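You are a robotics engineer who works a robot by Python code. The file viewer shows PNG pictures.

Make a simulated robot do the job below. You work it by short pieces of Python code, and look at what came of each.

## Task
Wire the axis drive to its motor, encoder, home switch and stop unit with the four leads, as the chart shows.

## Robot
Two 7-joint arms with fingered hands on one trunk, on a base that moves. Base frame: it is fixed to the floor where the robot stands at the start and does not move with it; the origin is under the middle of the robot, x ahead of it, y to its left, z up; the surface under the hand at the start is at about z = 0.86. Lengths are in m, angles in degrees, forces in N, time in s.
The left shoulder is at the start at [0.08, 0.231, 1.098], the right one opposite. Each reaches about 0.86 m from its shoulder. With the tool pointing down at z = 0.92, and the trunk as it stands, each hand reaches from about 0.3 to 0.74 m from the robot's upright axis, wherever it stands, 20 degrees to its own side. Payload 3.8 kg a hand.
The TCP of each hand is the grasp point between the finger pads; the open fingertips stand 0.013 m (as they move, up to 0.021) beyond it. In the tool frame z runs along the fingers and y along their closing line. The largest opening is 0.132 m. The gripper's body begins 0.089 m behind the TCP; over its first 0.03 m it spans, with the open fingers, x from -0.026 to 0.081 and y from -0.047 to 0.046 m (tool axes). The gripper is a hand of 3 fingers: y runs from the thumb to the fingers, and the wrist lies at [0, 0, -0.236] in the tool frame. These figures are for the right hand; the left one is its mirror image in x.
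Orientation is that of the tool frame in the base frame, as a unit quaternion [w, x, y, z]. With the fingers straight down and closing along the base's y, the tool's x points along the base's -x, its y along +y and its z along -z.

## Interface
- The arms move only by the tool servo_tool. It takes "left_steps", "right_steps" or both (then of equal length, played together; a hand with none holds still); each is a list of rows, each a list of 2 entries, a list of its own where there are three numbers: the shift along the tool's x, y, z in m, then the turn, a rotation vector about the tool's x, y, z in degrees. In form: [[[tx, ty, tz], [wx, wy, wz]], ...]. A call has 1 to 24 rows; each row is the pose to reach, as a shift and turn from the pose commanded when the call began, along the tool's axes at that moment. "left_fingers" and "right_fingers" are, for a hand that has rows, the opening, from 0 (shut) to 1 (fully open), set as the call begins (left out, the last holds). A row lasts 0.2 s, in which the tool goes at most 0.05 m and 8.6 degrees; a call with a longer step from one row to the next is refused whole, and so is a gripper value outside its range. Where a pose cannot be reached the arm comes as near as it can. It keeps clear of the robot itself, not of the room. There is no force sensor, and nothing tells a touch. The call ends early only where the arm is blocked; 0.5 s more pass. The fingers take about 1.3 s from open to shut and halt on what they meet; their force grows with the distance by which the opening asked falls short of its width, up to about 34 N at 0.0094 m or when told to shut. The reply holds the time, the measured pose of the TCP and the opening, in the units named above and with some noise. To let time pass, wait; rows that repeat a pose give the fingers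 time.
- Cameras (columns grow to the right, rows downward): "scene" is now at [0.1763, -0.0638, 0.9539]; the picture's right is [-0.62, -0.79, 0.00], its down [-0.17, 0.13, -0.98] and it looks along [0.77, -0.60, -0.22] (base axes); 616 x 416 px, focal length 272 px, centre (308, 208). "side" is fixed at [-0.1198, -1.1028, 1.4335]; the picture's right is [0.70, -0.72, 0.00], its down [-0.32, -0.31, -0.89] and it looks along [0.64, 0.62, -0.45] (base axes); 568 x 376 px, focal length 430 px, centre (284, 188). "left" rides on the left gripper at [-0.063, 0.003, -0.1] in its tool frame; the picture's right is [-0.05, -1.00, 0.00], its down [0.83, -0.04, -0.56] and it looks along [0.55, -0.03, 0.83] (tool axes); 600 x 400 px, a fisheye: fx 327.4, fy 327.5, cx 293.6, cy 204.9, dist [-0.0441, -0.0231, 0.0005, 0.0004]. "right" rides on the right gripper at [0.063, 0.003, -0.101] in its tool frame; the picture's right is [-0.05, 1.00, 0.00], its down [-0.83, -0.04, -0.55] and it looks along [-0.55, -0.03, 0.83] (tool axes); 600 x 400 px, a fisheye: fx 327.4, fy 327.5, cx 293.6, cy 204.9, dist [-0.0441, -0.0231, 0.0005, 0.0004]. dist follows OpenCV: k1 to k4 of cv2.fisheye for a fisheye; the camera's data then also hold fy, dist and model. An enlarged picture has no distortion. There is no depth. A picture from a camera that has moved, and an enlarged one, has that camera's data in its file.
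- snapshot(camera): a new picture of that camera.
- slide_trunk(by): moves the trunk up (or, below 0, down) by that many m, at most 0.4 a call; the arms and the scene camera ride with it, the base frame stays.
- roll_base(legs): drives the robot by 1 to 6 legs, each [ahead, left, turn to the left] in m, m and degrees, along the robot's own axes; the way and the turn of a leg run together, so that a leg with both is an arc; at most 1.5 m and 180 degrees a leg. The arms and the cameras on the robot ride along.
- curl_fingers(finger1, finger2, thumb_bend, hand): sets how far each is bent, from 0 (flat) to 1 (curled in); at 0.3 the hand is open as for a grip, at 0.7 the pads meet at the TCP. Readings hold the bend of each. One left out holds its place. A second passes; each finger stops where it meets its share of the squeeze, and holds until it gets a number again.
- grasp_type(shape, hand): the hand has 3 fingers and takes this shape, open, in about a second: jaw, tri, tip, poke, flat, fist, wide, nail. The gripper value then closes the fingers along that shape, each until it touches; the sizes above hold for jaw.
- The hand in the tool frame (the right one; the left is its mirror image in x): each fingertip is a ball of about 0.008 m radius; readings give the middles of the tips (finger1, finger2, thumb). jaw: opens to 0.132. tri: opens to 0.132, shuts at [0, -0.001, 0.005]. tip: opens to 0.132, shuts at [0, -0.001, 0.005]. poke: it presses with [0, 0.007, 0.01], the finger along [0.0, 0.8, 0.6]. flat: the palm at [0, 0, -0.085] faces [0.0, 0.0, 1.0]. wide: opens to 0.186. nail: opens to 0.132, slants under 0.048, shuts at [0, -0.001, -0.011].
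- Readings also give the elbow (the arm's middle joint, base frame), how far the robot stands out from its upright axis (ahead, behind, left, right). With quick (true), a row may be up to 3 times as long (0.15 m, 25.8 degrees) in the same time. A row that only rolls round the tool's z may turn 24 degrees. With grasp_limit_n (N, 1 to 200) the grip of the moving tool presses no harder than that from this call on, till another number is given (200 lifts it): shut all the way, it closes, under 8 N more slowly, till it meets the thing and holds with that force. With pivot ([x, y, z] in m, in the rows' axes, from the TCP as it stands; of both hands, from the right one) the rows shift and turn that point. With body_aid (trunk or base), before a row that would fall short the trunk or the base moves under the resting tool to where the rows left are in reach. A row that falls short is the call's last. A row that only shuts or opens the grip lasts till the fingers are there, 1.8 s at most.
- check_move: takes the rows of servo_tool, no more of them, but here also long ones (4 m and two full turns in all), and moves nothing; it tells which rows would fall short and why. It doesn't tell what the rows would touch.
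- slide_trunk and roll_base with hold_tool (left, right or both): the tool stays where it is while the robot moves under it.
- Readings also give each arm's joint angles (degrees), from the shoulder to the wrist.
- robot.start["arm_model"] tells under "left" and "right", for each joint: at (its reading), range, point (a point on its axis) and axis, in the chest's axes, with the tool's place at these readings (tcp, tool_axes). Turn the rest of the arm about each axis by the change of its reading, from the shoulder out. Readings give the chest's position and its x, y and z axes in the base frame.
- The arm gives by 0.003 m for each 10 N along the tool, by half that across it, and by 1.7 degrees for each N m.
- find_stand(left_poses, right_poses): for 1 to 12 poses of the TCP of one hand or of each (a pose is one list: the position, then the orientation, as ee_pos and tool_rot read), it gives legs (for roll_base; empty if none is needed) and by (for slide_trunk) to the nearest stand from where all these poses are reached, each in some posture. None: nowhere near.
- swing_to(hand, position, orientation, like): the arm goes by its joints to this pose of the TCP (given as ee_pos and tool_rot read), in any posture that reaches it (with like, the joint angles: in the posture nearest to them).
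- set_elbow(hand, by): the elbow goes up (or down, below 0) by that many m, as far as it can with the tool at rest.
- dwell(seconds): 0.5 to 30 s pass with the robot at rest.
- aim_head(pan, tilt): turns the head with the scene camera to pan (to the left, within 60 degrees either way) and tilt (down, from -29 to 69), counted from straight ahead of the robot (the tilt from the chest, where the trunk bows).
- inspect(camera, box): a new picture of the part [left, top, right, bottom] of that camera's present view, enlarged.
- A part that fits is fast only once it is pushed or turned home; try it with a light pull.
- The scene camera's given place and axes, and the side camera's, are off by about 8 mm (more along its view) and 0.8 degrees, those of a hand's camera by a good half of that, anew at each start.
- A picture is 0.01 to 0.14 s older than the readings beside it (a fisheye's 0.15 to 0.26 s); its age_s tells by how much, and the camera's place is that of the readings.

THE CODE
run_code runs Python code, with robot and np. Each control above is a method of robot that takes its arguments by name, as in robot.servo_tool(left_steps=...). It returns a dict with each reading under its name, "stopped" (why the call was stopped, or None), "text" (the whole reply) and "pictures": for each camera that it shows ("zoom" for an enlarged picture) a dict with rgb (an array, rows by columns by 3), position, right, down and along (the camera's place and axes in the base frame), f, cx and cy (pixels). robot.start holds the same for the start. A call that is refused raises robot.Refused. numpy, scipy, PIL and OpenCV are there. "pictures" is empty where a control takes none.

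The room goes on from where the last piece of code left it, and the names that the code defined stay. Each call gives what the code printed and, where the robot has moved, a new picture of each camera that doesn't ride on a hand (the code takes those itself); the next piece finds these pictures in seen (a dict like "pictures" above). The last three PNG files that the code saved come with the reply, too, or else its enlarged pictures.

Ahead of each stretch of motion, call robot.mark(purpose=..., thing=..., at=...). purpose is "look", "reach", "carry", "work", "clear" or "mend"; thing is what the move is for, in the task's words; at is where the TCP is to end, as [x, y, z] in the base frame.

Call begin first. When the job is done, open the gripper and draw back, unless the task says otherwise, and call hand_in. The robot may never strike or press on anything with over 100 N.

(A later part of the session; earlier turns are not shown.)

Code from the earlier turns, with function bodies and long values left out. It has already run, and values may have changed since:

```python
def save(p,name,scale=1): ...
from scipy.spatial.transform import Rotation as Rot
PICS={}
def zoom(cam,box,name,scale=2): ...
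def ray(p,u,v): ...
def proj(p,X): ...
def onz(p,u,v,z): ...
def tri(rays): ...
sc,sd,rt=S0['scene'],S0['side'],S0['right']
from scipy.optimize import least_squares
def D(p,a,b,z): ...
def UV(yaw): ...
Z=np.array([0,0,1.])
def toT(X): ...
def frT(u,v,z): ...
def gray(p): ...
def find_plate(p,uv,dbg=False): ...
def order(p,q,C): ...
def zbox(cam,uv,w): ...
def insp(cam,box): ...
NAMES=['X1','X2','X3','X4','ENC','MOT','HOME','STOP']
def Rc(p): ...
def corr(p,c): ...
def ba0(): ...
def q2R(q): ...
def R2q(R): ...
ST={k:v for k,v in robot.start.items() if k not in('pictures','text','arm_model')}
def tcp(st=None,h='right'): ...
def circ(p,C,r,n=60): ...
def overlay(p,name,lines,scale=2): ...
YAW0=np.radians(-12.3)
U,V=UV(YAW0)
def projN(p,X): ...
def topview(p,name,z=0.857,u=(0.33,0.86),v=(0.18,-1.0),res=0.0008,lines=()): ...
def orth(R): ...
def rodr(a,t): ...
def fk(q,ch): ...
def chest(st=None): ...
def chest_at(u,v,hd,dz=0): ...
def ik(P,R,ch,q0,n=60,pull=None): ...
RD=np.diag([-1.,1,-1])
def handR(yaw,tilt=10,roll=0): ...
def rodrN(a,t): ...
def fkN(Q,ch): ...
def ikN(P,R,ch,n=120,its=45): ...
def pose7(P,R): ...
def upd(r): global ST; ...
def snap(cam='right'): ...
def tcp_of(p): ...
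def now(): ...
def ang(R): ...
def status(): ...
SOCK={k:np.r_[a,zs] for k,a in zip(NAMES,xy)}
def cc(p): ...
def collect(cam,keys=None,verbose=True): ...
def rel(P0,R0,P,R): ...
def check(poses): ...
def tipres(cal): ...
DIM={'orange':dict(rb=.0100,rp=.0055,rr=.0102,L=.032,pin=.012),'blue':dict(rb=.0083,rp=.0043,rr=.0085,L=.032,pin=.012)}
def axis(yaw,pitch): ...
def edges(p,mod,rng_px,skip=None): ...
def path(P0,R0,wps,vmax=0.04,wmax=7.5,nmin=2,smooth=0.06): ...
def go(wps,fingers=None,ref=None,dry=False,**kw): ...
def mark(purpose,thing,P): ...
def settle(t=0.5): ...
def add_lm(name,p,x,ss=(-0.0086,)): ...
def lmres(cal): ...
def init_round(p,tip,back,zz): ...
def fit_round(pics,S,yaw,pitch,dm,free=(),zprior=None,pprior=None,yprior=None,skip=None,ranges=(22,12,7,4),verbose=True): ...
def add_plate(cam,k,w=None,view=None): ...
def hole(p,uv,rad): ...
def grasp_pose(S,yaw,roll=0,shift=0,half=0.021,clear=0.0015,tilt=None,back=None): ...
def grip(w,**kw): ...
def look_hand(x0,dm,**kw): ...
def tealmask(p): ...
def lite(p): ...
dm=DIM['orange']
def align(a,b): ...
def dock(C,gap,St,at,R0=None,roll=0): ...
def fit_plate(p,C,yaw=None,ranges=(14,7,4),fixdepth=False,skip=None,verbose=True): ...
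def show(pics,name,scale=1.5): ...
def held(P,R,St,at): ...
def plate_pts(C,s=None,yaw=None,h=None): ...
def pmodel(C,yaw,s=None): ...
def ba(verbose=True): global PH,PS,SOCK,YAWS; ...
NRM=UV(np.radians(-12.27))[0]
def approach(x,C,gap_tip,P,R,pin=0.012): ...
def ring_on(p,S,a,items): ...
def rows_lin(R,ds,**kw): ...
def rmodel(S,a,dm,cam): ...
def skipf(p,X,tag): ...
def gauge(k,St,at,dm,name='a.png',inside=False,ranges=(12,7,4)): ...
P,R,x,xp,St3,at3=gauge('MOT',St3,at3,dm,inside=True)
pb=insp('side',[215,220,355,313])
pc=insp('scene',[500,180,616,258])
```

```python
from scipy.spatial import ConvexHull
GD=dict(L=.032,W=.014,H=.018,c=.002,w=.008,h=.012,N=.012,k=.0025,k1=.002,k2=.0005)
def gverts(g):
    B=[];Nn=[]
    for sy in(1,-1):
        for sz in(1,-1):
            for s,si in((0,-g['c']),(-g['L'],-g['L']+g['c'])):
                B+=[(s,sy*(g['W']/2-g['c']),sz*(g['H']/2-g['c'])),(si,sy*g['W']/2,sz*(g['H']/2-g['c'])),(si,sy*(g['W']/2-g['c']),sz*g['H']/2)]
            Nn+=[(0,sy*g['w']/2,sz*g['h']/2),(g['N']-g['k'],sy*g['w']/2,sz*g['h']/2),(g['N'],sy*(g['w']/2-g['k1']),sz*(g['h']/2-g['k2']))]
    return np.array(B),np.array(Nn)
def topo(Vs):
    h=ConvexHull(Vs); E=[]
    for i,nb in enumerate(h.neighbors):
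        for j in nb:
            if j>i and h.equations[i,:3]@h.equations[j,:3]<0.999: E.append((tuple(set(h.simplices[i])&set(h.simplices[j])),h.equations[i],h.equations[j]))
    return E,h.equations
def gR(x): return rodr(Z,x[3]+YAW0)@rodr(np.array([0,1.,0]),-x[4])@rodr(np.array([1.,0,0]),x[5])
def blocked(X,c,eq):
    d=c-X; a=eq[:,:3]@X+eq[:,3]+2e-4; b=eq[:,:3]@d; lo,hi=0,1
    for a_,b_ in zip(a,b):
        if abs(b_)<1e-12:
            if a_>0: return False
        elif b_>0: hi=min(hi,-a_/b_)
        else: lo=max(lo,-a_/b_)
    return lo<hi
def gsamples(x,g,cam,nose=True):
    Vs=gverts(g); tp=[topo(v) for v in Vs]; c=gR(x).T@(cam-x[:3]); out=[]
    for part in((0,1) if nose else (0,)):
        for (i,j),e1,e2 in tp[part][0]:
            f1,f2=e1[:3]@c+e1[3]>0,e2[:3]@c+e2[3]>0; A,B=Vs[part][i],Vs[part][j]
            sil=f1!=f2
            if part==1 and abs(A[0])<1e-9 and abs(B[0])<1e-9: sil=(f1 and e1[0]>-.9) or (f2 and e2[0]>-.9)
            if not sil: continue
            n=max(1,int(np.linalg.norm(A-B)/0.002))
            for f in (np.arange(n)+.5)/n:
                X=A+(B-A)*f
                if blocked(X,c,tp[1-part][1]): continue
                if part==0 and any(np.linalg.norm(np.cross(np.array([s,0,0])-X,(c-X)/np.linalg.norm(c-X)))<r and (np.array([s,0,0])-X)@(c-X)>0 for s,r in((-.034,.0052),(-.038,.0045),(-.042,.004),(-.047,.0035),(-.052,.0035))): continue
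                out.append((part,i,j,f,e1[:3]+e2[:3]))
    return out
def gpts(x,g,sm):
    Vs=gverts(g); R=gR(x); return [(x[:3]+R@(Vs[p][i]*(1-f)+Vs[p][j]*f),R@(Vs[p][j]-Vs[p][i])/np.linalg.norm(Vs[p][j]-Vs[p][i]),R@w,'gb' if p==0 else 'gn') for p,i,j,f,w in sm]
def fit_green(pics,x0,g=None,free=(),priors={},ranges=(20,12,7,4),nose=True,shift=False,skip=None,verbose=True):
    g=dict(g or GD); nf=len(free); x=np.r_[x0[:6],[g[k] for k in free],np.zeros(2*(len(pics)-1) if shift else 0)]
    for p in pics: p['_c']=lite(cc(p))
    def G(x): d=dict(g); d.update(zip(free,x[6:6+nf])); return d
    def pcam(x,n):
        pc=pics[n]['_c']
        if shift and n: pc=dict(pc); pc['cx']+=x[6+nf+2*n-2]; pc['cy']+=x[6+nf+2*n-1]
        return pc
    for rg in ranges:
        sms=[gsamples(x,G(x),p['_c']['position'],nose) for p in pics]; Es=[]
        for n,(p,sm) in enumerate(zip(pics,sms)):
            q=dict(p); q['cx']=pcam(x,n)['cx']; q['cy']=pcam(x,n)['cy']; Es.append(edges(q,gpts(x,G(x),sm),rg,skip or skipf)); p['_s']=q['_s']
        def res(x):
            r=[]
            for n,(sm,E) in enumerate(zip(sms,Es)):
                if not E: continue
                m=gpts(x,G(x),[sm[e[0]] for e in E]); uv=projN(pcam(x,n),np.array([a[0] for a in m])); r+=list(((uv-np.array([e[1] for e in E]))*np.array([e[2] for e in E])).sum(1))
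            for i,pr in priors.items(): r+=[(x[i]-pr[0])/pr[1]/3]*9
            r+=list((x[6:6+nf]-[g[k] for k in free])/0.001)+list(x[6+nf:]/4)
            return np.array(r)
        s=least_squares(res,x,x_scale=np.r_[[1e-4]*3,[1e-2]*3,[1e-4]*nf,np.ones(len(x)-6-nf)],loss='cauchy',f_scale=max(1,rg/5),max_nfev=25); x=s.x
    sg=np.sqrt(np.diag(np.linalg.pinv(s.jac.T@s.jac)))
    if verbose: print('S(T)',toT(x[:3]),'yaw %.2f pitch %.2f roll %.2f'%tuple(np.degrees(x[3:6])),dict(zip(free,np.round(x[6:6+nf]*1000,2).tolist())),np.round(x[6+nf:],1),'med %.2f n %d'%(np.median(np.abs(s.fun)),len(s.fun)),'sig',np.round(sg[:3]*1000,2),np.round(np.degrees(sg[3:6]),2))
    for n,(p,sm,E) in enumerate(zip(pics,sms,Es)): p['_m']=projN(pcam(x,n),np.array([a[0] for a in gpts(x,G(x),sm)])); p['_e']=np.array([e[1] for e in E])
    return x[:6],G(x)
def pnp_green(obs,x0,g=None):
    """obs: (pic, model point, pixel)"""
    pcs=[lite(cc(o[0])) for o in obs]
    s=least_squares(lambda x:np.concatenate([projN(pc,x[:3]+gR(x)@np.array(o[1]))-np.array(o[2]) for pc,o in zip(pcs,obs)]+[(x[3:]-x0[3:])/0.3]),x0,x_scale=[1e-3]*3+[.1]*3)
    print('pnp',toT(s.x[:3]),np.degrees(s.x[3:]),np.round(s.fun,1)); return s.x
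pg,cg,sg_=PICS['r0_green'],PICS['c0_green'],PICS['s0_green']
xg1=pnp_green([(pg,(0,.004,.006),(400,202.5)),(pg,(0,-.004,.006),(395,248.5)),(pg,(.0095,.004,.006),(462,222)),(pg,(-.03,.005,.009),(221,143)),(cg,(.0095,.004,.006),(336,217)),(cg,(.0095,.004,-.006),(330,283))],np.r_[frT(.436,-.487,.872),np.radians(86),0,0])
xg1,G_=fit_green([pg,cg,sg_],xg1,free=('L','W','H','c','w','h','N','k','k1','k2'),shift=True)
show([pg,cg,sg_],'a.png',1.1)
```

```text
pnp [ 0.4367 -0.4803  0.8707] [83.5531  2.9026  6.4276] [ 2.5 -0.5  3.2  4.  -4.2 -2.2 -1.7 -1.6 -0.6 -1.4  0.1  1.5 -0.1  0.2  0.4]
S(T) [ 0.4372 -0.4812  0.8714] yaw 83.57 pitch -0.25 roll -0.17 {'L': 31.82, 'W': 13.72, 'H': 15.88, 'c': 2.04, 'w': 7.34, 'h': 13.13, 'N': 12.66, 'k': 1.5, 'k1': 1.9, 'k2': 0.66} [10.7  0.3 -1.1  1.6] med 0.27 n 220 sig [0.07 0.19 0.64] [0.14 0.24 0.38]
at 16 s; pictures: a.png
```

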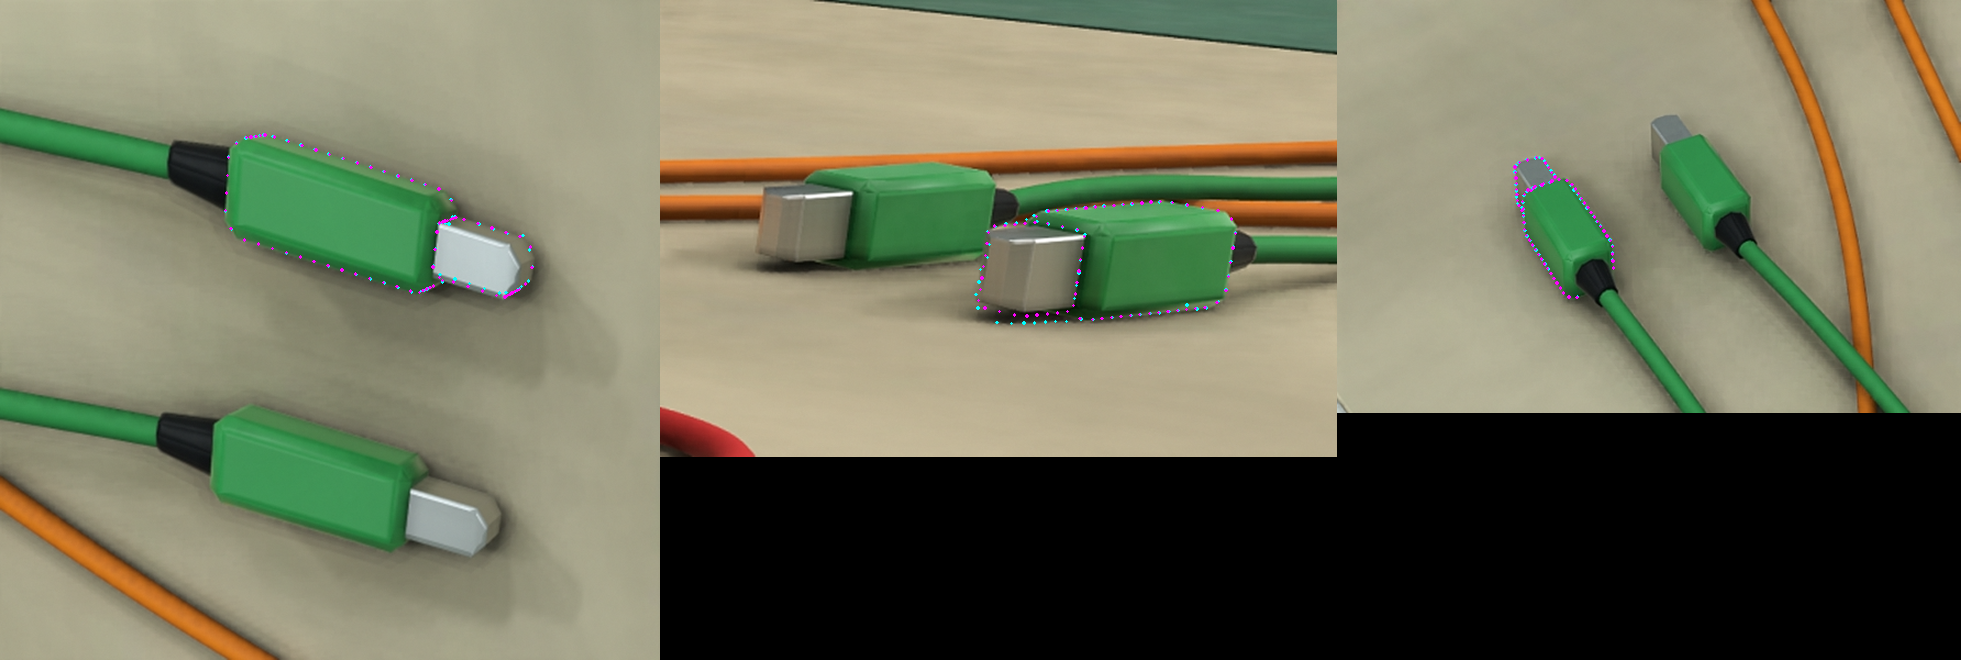

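```python
GD.update(L=.032,W=.014,H=.016,c=.002,w=.0078,h=.012,N=.0122,k=.0023,k1=.002,k2=.0003)
s3,c3=PICS['s3'],PICS['c3']
xg2=pnp_green([(s3,(0,.004,.006),(165.5,265.5)),(s3,(0,.004,-.006),(165.5,286.5)),(s3,(-.043,0,0),(250.5,272)),(s3,(.012,0,0),(140.5,273)),(c3,(0,-.004,.006),(378.5,181)),(c3,(0,-.004,-.006),(389,223.5)),(c3,(0,.004,.006),(415,170)),(c3,(-.03,-.007,.006),(272.5,166)),(c3,(-.03,-.007,-.006),(280,201))],np.r_[frT(.465,-.498,.877),np.radians(150),0,0.3])
xg2,_=fit_green([s3,c3],xg2,ranges=(8,5,3))
xg1,_=fit_green([s3,c3],xg1,ranges=(14,8,5,3),priors={4:(0,.01),5:(0,.01)})
xg2,_=fit_green([s3,c3],xg2,ranges=(5,3))
show([s3,c3],'a.png',1.5)
xo1=fit_round([s3],frT(.573,-.32,.8725),np.radians(56),0,DIM['orange'],zprior=(.8725,.0002),pprior=(0,.003))
# sockets' hole sizes
for nm,p,k,box in(('X1',PICS['r0_drive'],'X1',None),):
    pc=cc(p); n=NRM
    def onface(u,v): o,d=ray(pc,u,v); return toT(o+d*((SOCK[k]-o)@n)/(d@n)-SOCK[k])*1000
    print([np.round(onface(u/2,v/2),1) for u,v in((937,432),(989,438),(992,468),(939,462))])
p=PICS['c0_x1']; pc=cc(p); print([np.round(onface(u/2,v/2),1) for u,v in((453,482),(539,479),(539,546),(454,549),(449,477),(544,474),(544,551),(449,554))])
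```

```text
pnp [ 0.4576 -0.5028  0.8748] [149.8516   2.2373  19.9046] [-0.7 -1.3 -0.9  1.4  1.5  0.4 -0.4  0.5  0.9 -0.9  0.2  1.2 -1.2  0.1 -1.1 -3.5  0.9  2.7 -0.   0.1  0.2]
S(T) [ 0.4579 -0.5028  0.8752] yaw 150.06 pitch 1.63 roll 24.17 {} [] med 0.70 n 141 sig [0.08 0.16 0.08] [0.34 0.3  1.39]
S(T) [ 0.4362 -0.482   0.8718] yaw 83.84 pitch 0.08 roll 0.10 {} [] med 0.40 n 145 sig [0.06 0.17 0.06] [0.19 0.18 0.45]
S(T) [ 0.4579 -0.5028  0.8752] yaw 150.10 pitch 1.58 roll 24.29 {} [] med 0.71 n 141 sig [0.07 0.16 0.08] [0.33 0.3  1.4 ]
S(T) [ 0.5679 -0.3239  0.8725] yaw 55.87 pitch 0.06 {} med 0.23 n 94 sig [0.3  0.34 0.2 ] [0.56 0.17]
[array([ 0. , -7.2, -4.6]), array([-0. ,  6.8, -4.5]), array([-0. ,  6.7,  5.3]), array([ 0. , -7.3,  5.3])]
[array([-0. ,  6.1,  4.5]), array([ 0. , -6.9,  4.6]), array([ 0. , -6.9, -4.7]), array([-0. ,  6. , -4.6]), array([-0. ,  6.7,  5.2]), array([ 0. , -7.7,  5.3]), array([ 0. , -7.7, -5.4]), array([-0. ,  6.8, -5.3])]
at 16 s; pictures: a.png
```

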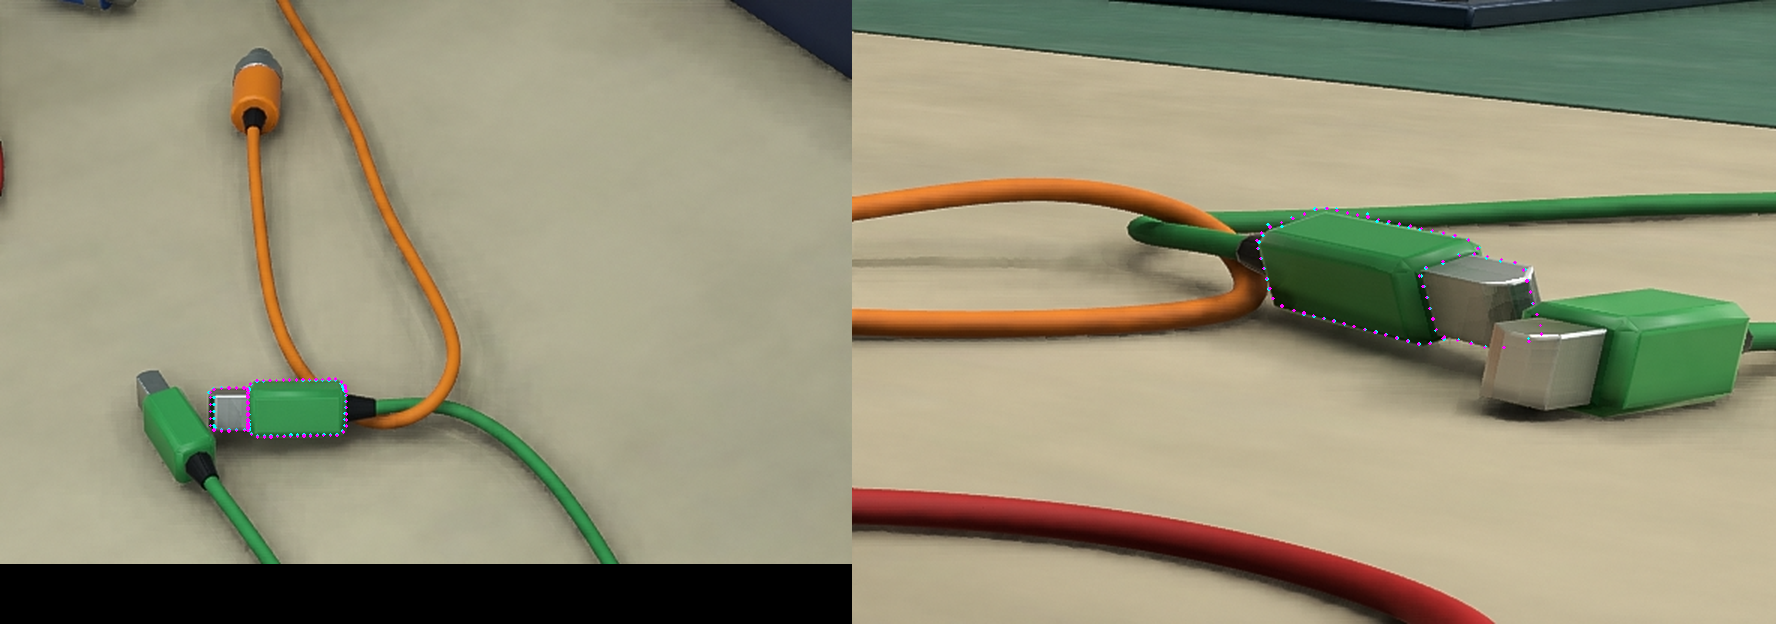

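```python
pc=insp('scene',[70,0,270,215]); P,R=now(); pcc=cc(pc)
def onx(uv,xx):
    o,d=ray(pcc,uv[0]/2,uv[1]/2); o=R.T@(o-P); d=R.T@d; return o+d*(xx-o[0])/d[0]
L=[]
for nm,uv,xx in(('thumb knuckle',(682,582),.013),('thumb hub',(617,651),.012),('finger knuckle',(393,573),.025),('finger hub',(448,668),.024),('thumb knuckle out',(709,582),.0),('palm right',(681,400),.0),('palm right low',(672,432),.0),('ring right',(632,200),0),('ring left',(416,150),0),('cam low',(540,393),.07),('plug',(543,717),.012)):
    print(nm,onx(uv,xx)); L.append(([np.array(uv)/2],'red'))
overlay(pc,'a.png',L)
ch=chest()
for k in('X1','ENC'):
    Q,mg,pts=ikN(SOCK[k]-0.024*NRM,handR(0,8,74),ch,n=300); idx=np.argsort(pts[:,3,2]); shown=[]
    for i in idx:
        if mg[i]>6 and all(np.abs(Q[i]-s).max()>25 for s in shown) and Q[i][5]>0 and abs(Q[i][4])<150:
            shown.append(Q[i]); print(k,np.round(Q[i]).astype(int),'elbow',toT(pts[i,3]),'wrist',toT(pts[i,5]))
Q,mg,pts=ikN(frT(.477,-.514,.88),handR(150,8,6),ch,n=300); idx=np.argsort(pts[:,3,2]); shown=[]
for i in idx:
    if mg[i]>4 and all(np.abs(Q[i]-s).max()>35 for s in shown) and Q[i][5]>0 and abs(Q[i][4])<150:
        shown.append(Q[i]); print('g2',np.round(Q[i]).astype(int),'elbow',toT(pts[i,3]))
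check([(P+0.06*Z-0.03*U,R),(frT(.477,-.514,.94),handR(150,8,6)),(frT(.477,-.514,.88),handR(150,8,6)),(frT(.53,-.45,.95),handR(110,8,15)),(frT(.64,-.35,.95),handR(40,8,50)),(SOCK['X1']-0.05*NRM,handR(0,8,74)),(SOCK['X1']-0.015*NRM,handR(0,8,74))])
```

```text
thumb knuckle [ 0.013  -0.0447 -0.0452]
thumb hub [ 0.012  -0.0229 -0.018 ]
finger knuckle [ 0.025   0.0426 -0.0444]
finger hub [ 0.024   0.0295 -0.0134]
thumb knuckle out [ 0.     -0.0566 -0.0435]
palm right [ 0.     -0.0457 -0.1087]
palm right low [ 0.     -0.0428 -0.0972]
ring right [ 0.     -0.0298 -0.1698]
ring left [ 0.      0.0299 -0.1694]
cam low [ 0.07    0.0031 -0.1071]
plug [0.012  0.0015 0.0075]
X1 [ 49  68   2  56 -47  90  94] elbow [ 0.4183 -0.4576  0.9602] wrist [ 0.7112 -0.5156  0.9774]
X1 [ 53  81 -26  56 -22  82  83] elbow [ 0.4172 -0.4759  1.0148] wrist [ 0.7112 -0.5156  0.9774]
X1 [ 64  87 -53  57  -5  80  74] elbow [ 0.4245 -0.4756  1.0524] wrist [ 0.7112 -0.5156  0.9774]
X1 [ 86  90 -90  57  12  81  65] elbow [ 0.4388 -0.4645  1.0897] wrist [ 0.7112 -0.5156  0.9774]
X1 [ 102   89 -116   57   23   83   59] elbow [ 0.4513 -0.4515  1.1108] wrist [ 0.7112 -0.5156  0.9774]
ENC [ 58  67 -24  85 -45  52 107] elbow [ 0.4473 -0.4318  0.9609] wrist [ 0.7113 -0.2921  0.9774]
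ENC [ 73  79 -54  86 -16  44  89] elbow [ 0.4598 -0.4433  1.0353] wrist [ 0.7113 -0.2921  0.9774]
ENC [ 89  83 -79  86   3  43  74] elbow [ 0.4699 -0.436   1.0798] wrist [ 0.7113 -0.2921  0.9774]
ENC [ 108   82 -106   86   21   45   61] elbow [ 0.481  -0.4195  1.1194] wrist [ 0.7113 -0.2921  0.9774]
ENC [ 127   76 -137   86   43   52   46] elbow [ 0.4975 -0.3827  1.1658] wrist [ 0.7113 -0.2921  0.9774]
g2 [ 155  141 -121  107  -93  109  -49] elbow [ 0.2231 -0.5312  1.0657]
g2 [-26  80  60 105 -88 108 -46] elbow [ 0.2245 -0.5492  1.0692]
g2 [ 112   32   99  108   80   94 -164] elbow [ 0.5597 -0.2156  1.0744]
g2 [ 118  134 -103  108  -78   91  -51] elbow [ 0.2222 -0.5258  1.1558]
g2 [ 79 134 -80 108 -65  75 -56] elbow [ 0.2413 -0.4992  1.2267]
g2 [ 146   44  118  108   51   58 -148] elbow [ 0.5119 -0.2452  1.2531]
g2 [ 44 140 -61 108 -47  60 -67] elbow [ 0.2796 -0.4517  1.2844]
every row is in reach
right fingertips at the last pose, as now bent (base frame): [[0.662, -0.433, 0.923], [0.685, -0.442, 0.923], [0.671, -0.445, 0.9]]
at 16 s; pictures: scene, side, a.png
```

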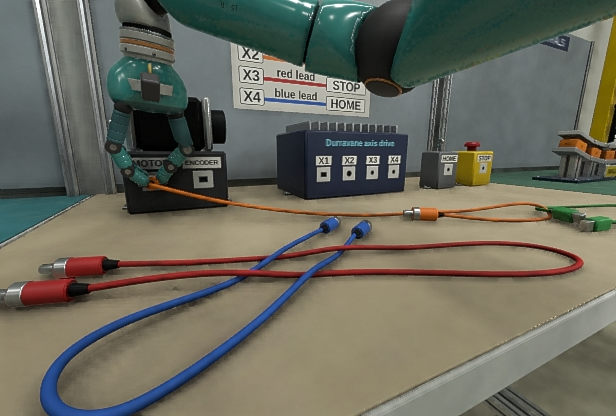

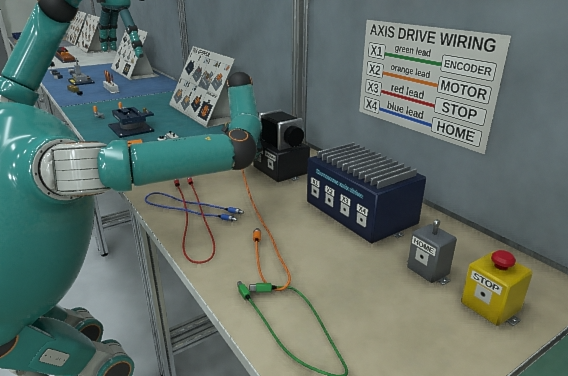

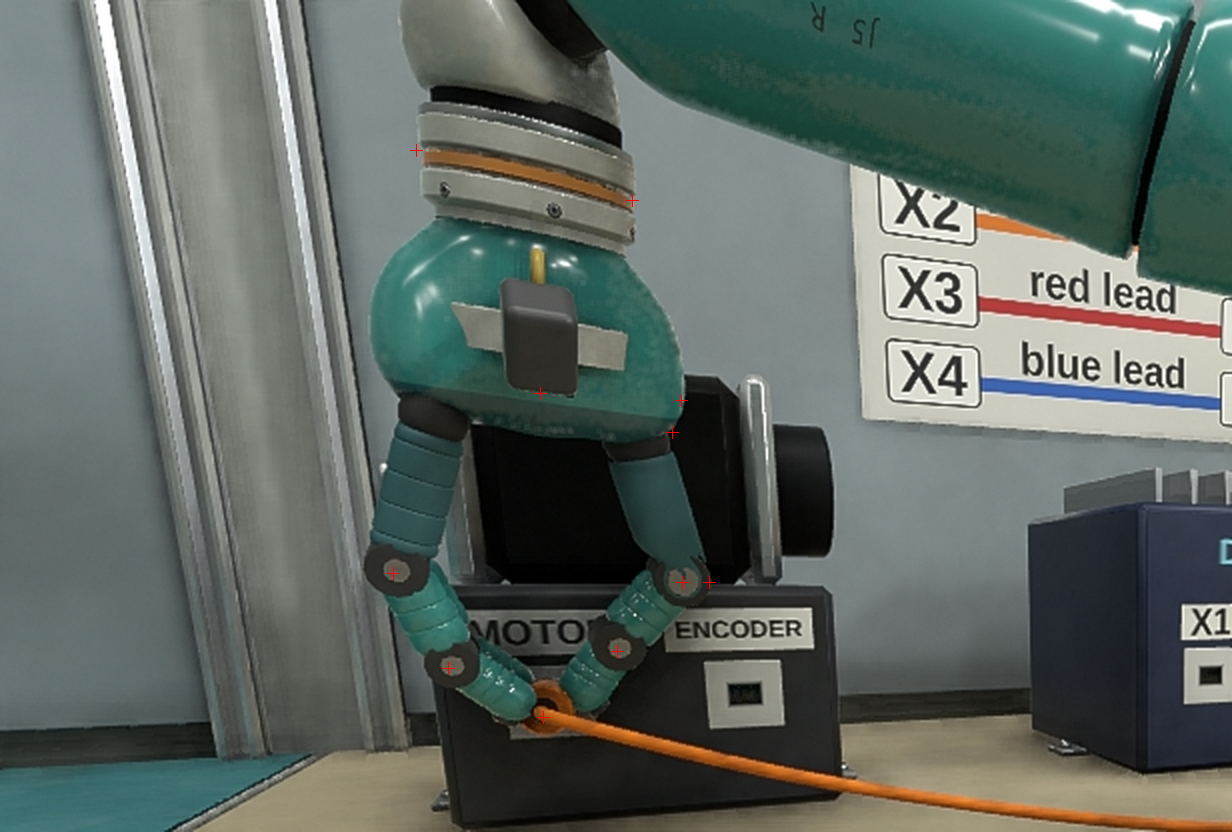

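```python
TABLE=0.8633
def green_grasp(x,relroll=17,tilt=7,back=0.022,up=0.002,half=0.021,clear=0.0012):
    Rp=gR(x); R=Rp@rodr(np.array([1.,0,0]),np.radians(-relroll))@rodr(np.array([0,1.,0]),np.radians(-tilt))@RD
    M=x[:3]-back*Rp[:,0]+up*Rp[:,2]; P=M-R@np.array([0,-0.0003,0.004]); tp=P+np.array([[.012,half,.005],[-.012,half,.005],[0,-half-.001,.0041]])@R.T
    dz=max(0,TABLE+0.008+clear-tp[:,2].min()); return P+dz*Z,R,dz
Pg,Rg,dz=green_grasp(xg2); print(toT(Pg),ang(Rg),dz)
P,R=now()
mark('clear','orange plug in MOTOR',P-0.015*NRM+0.04*Z)
grip(0.027/0.132)
P,R=now()
Ppre=Pg+0.045*Z
go([(P-0.004*NRM+0.018*Z,R),(P-0.02*NRM+0.045*Z,R)],vmax=0.025)
pa=insp('right',[195,60,395,260]); save(pa,'a.png',1.3)
mark('reach','green lead, first plug',Ppre)
go([(frT(.62,-.2,.99),handR(60,8,4)),(frT(.50,-.46,.97),handR(130,7,6)),(Ppre,Rg)],wmax=8)
settle()
save(snap(),'b.png',2)
```

```text
[ 0.478  -0.5132  0.8803] [150.3032   8.5917   7.2872] 0
t 17.8 tcp(T) [0.741  0.0038 0.9203] yaw/tilt/roll [ 7.72 10.39  3.67] w 0.0257 q [103.3, 48.9, -51.0, 81.0, -103.8, 98.7, 146.3] elbow [ 0.5569 -0.2648  1.0663]
  tips [[0.0124, 0.0206, 0.0049], [-0.0117, 0.0212, 0.0046], [0.0005, -0.0223, 0.0044]] [0.62, 0.62, 0.62]
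t 18.7 tcp(T) [0.7209 0.0039 0.9649] yaw/tilt/roll [ 7.61 10.54  3.73] w 0.0255 q [106.7, 50.3, -49.0, 84.3, -100.7, 103.6, 149.5] elbow [ 0.5546 -0.2655  1.09  ]
  off target (mm, T) [-0.15  0.13 -0.38] deg [ 0.05 -0.16 -0.12] tips [[0.0124, 0.0206, 0.0049], [-0.0117, 0.0212, 0.0046], [0.0005, -0.0223, 0.0044]]
t 23.0 tcp(T) [ 0.4777 -0.5136  0.9284] yaw/tilt/roll [150.14   8.98   7.54] w 0.0255 q [76.9, 135.7, -70.9, 105.4, -62.0, 83.9, -56.9] elbow [ 0.237  -0.4925  1.2368]
  off target (mm, T) [-0.32 -0.41  3.06] deg [ 0.07  0.46 -0.22] tips [[0.0124, 0.0206, 0.0049], [-0.0117, 0.0212, 0.0046], [0.0005, -0.0223, 0.0044]]
t 23.5 tcp(T) [ 0.4776 -0.5138  0.9282] yaw/tilt/roll [150.06   8.93   7.6 ] w 0.0255 q [76.8, 135.7, -70.9, 105.5, -62.0, 83.8, -56.8] elbow [ 0.237  -0.4925  1.2368]
  tips [[0.0124, 0.0206, 0.0049], [-0.0117, 0.0212, 0.0046], [0.0005, -0.0223, 0.0044]] [0.62, 0.62, 0.62]
at 23 s; pictures: scene, side, a.png, b.png
```

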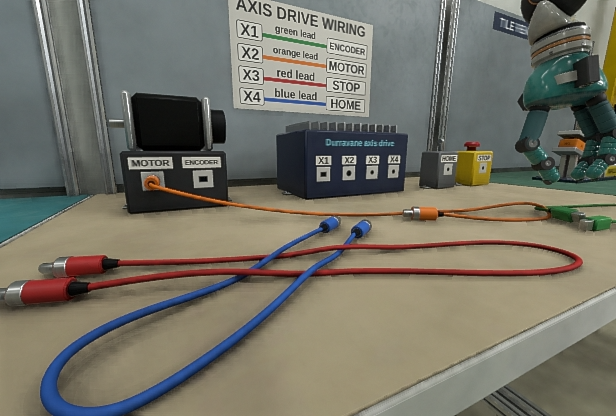

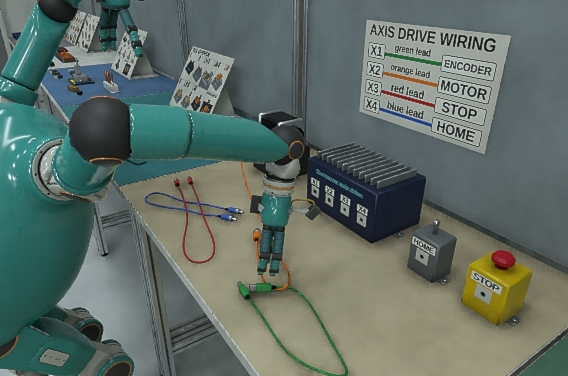

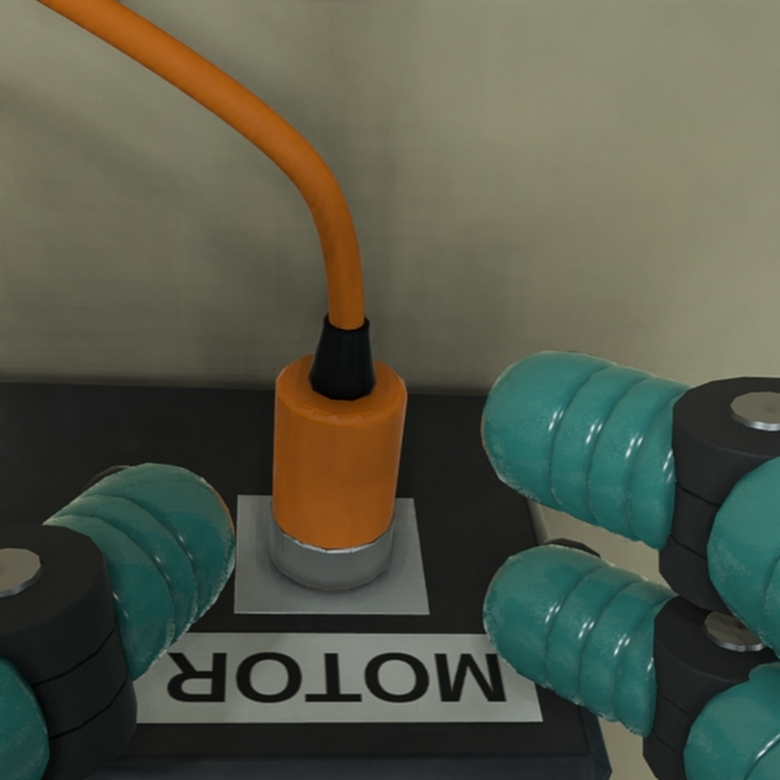

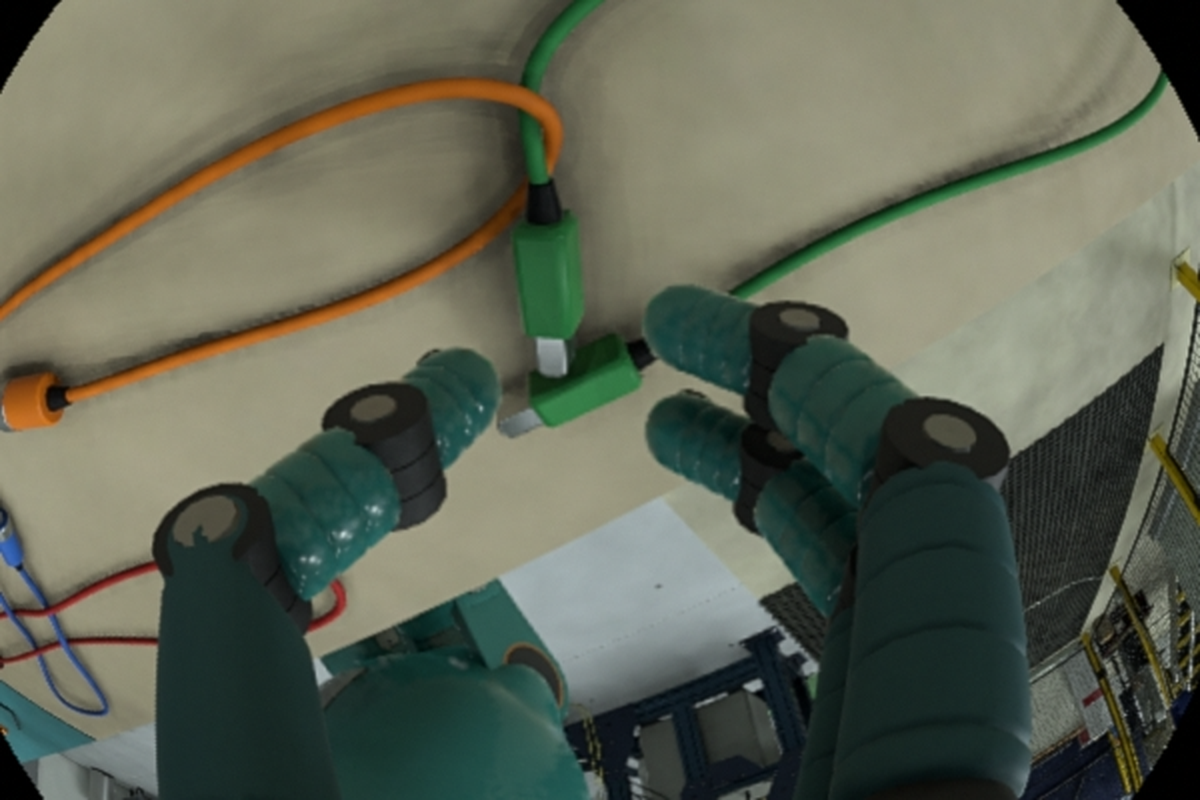

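```python
P,R=now()
pa=insp('right',[215,85,345,215]); PICS['g2pre']=pa
x=fit_green([pa],xg2,ranges=(24,12,7,4),priors={4:(xg2[4],.02),5:(xg2[5],.03)})[0]
pb=insp('side',zbox('side',projN(cc(sd),xg2[:3]+0.01*Z),80)); pc=insp('scene',zbox('scene',projN(cc(snap('scene')),xg2[:3]+0.02*Z),100))
xx,G_=fit_green([pa,pb,pc],x,ranges=(10,6,4),shift=True)
tips=[P+R@np.array(t) for t in ST['right_fingertips']]
show([pa],'a.png',1.6)
overlay(pb,'b.png',[(circ(cc(pb),t,0.008),'red') for t in tips],1.5)
overlay(pc,'c.png',[(circ(cc(pc),t,0.008),'red') for t in tips],1.5)
```

```text
S(T) [ 0.457  -0.5019  0.8722] yaw 149.74 pitch 4.65 roll 20.95 {} [] med 0.49 n 80 sig [0.22 0.18 0.33] [0.16 0.92 0.49]
S(T) [ 0.4572 -0.502   0.8721] yaw 149.86 pitch 2.95 roll 21.10 {} [ 3.5 -8.6  5.9  2.5] med 0.62 n 159 sig [0.16 0.13 0.28] [0.15 0.34 0.44]
at 23 s; pictures: a.png, b.png, c.png
```

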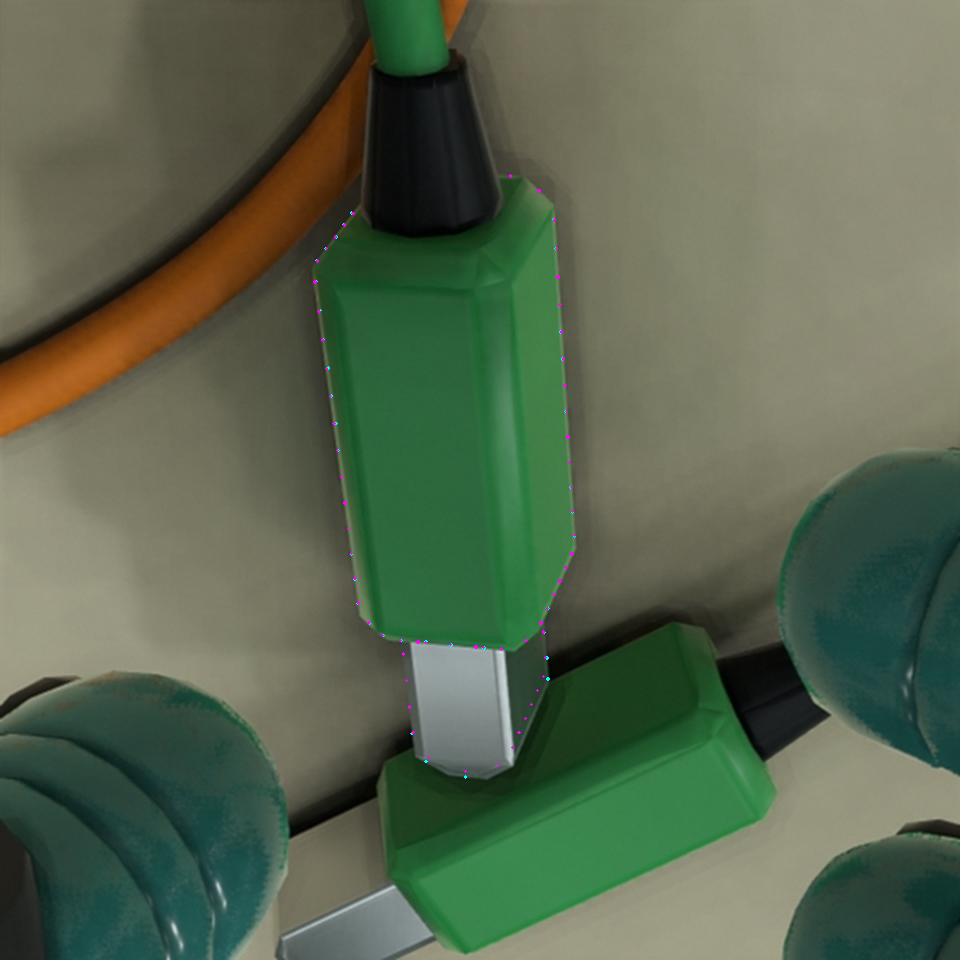

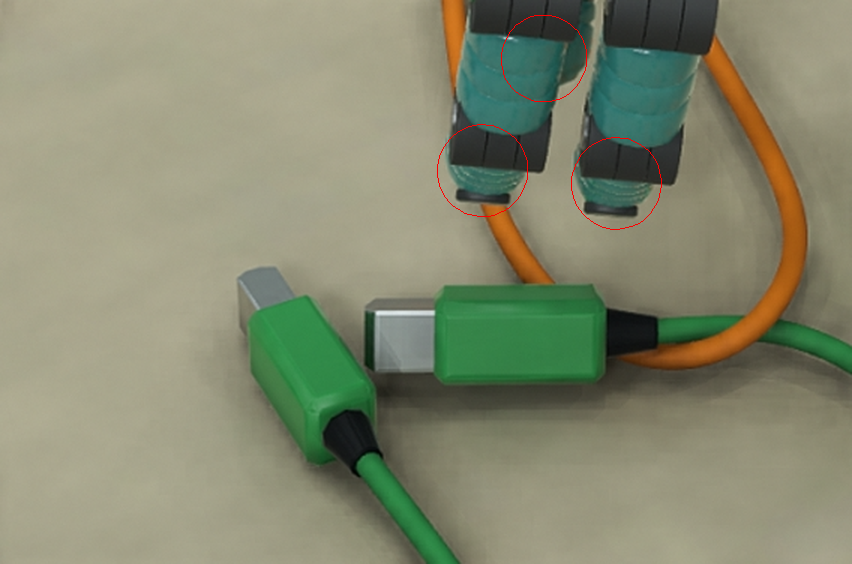

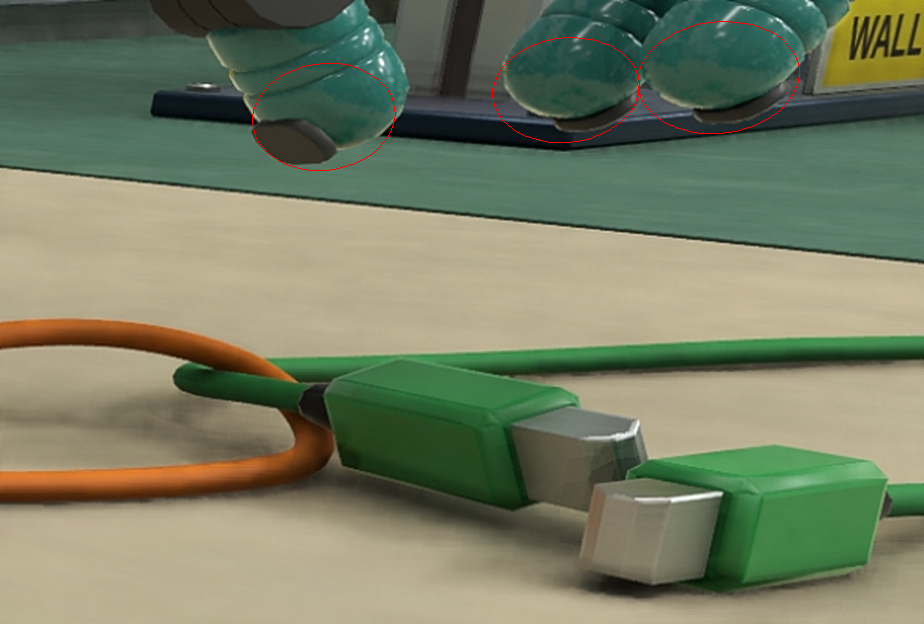

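```python
TABLE=0.8603
xg2h=xx.copy(); Pg,Rg,dz=green_grasp(xg2h,relroll=17,tilt=6,back=0.0215,up=0.003); Pg=Pg-0.0008*Rg[:,1]
print(toT(Pg),ang(Rg),dz,[toT(Pg+Rg@np.array(t)) for t in ST['right_fingertips']])
mark('reach','green lead, first plug',Pg)
go([(Pg+0.012*Z,Rg),(Pg,Rg)],vmax=0.018)
P,R=now()
pa=insp('right',[205,110,385,290]); save(pa,'a.png',1.5)
pc=insp('scene',zbox('scene',projN(cc(snap('scene')),xg2[:3]+0.005*Z),100)); save(pc,'b.png',1.5)
```

```text
[ 0.4774 -0.5116  0.8777] [150.0724   8.9599   4.0988] 0 [array([ 0.4768, -0.5355,  0.8725]), array([ 0.4561, -0.524 ,  0.8765]), array([ 0.4881, -0.4925,  0.8717])]
t 24.6 tcp(T) [ 0.4789 -0.5115  0.8784] yaw/tilt/roll [150.44   8.81   3.78] w 0.0255 q [78.1, 133.7, -79.5, 106.8, -61.9, 74.4, -58.8] elbow [ 0.244  -0.4991  1.2284]
  off target (mm, T) [1.51 0.04 0.67] deg [ 0.13 -0.32  0.38] tips [[0.0124, 0.0206, 0.0049], [-0.0117, 0.0212, 0.0046], [-0.0001, -0.0221, 0.0044]]
at 25 s; pictures: scene, side, a.png, b.png
```

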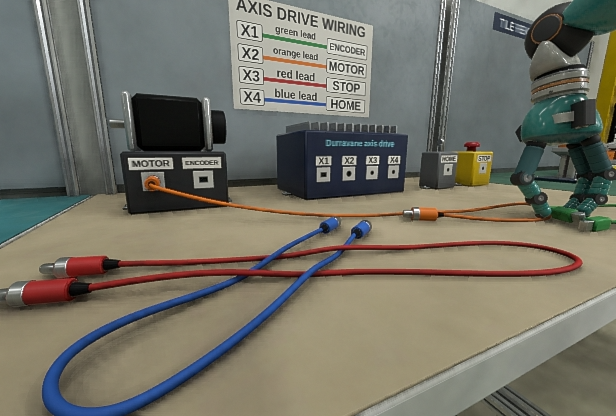

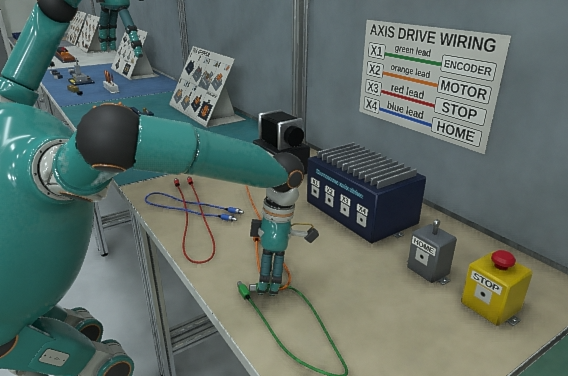

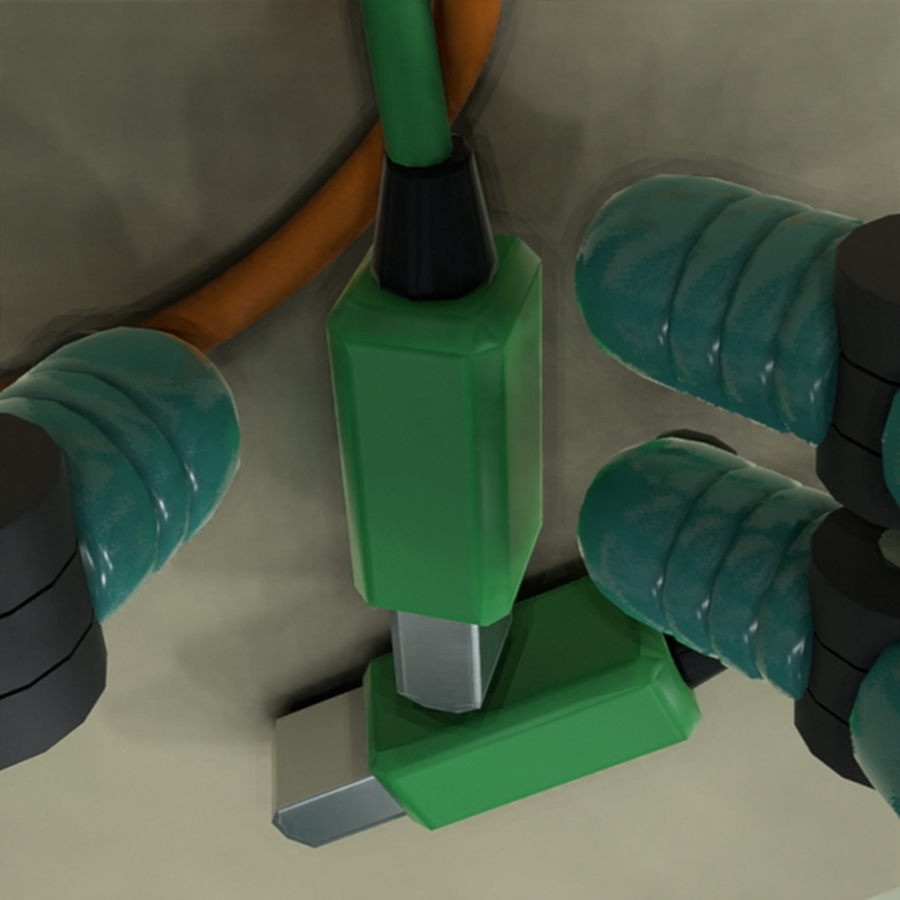

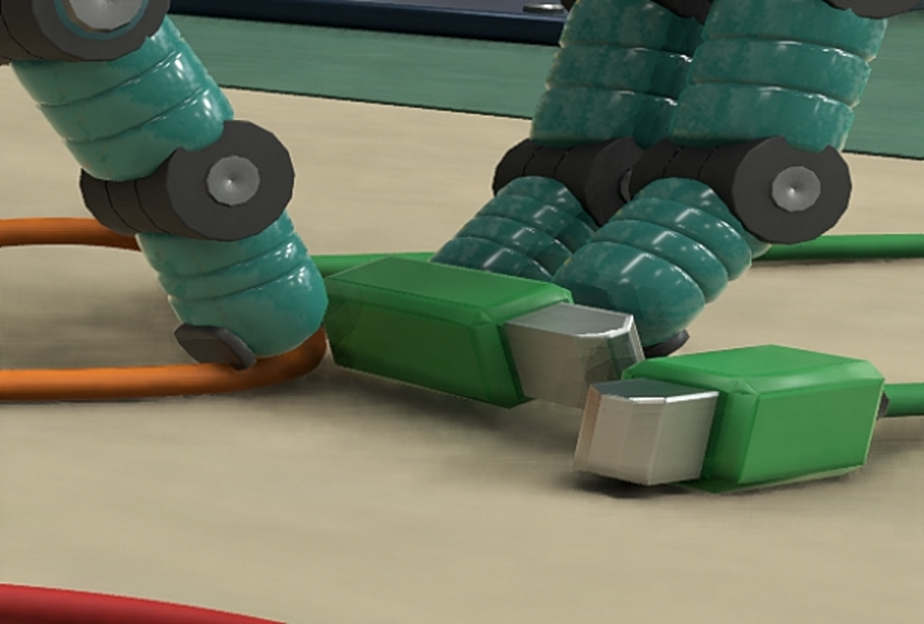

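```python
d=-0.0012*U+0.0003*V-0.0010*Z
rows_lin(R,[d],right_fingers=0.0)
settle()
P,R=now()
def grel(x,P,R):
    Rt=R.T@gR(x); return R.T@(x[:3]-P),Rt
def gheld(P,R,St,Rt):
    a=Rot.from_matrix(rodr(Z,-YAW0)@R@Rt).as_euler('ZYX'); return np.r_[P+R@St,a[0],-a[1],a[2]]
def ginfo(x,P,R):
    St,Rt=grel(x,P,R); a=Rot.from_matrix(RD.T@Rt).as_euler('ZYX',degrees=True); print(' in tool',St,'rel yaw %.1f pitch %.1f roll %.1f'%(a[0],-a[1],a[2])); return St,Rt
pa=insp('right',[215,125,375,285])
x=fit_green([pa],xg2h,ranges=(26,14,7,4),priors={4:(xg2h[4],.05)})[0]; St,Rt=ginfo(x,P,R)
show([pa],'a.png',1.6)
pc=insp('scene',zbox('scene',projN(cc(snap('scene')),xg2[:3]+0.005*Z),100)); save(pc,'b.png',1.5)
```

```text
t 25.2 tcp(T) [ 0.4779 -0.5082  0.8795] yaw/tilt/roll [150.4    8.66   3.55] w 0.0169 q [78.2, 134.0, -79.6, 107.0, -61.7, 74.0, -58.9] elbow [ 0.2412 -0.4977  1.2275]
  asked (mm,T) [-1.2  0.3 -1. ] went [-0.99  3.32  1.09] tips [[0.0114, 0.0174, 0.006], [-0.0124, 0.0163, 0.005], [0.0001, -0.0196, 0.0054]]
t 25.8 tcp(T) [ 0.4787 -0.5094  0.8786] yaw/tilt/roll [150.37   8.64   3.61] w 0.0164 q [78.2, 134.0, -79.7, 107.1, -61.8, 73.9, -58.9] elbow [ 0.2412 -0.4977  1.2275]
  tips [[0.012, 0.0135, 0.0045], [-0.0126, 0.0089, 0.0047], [-0.0002, -0.0203, 0.0033]] [0.66, 0.7, 0.62]
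S(T) [ 0.4696 -0.5085  0.8848] yaw 142.01 pitch 4.70 roll 8.59 {} [] med 0.20 n 29 sig [0.22 0.2  0.36] [0.34 2.32 0.57]
 in tool [-0.009   0.0044 -0.005 ] rel yaw -8.1 pitch -3.4 roll 3.8
at 26 s; pictures: scene, side, a.png, b.png
```

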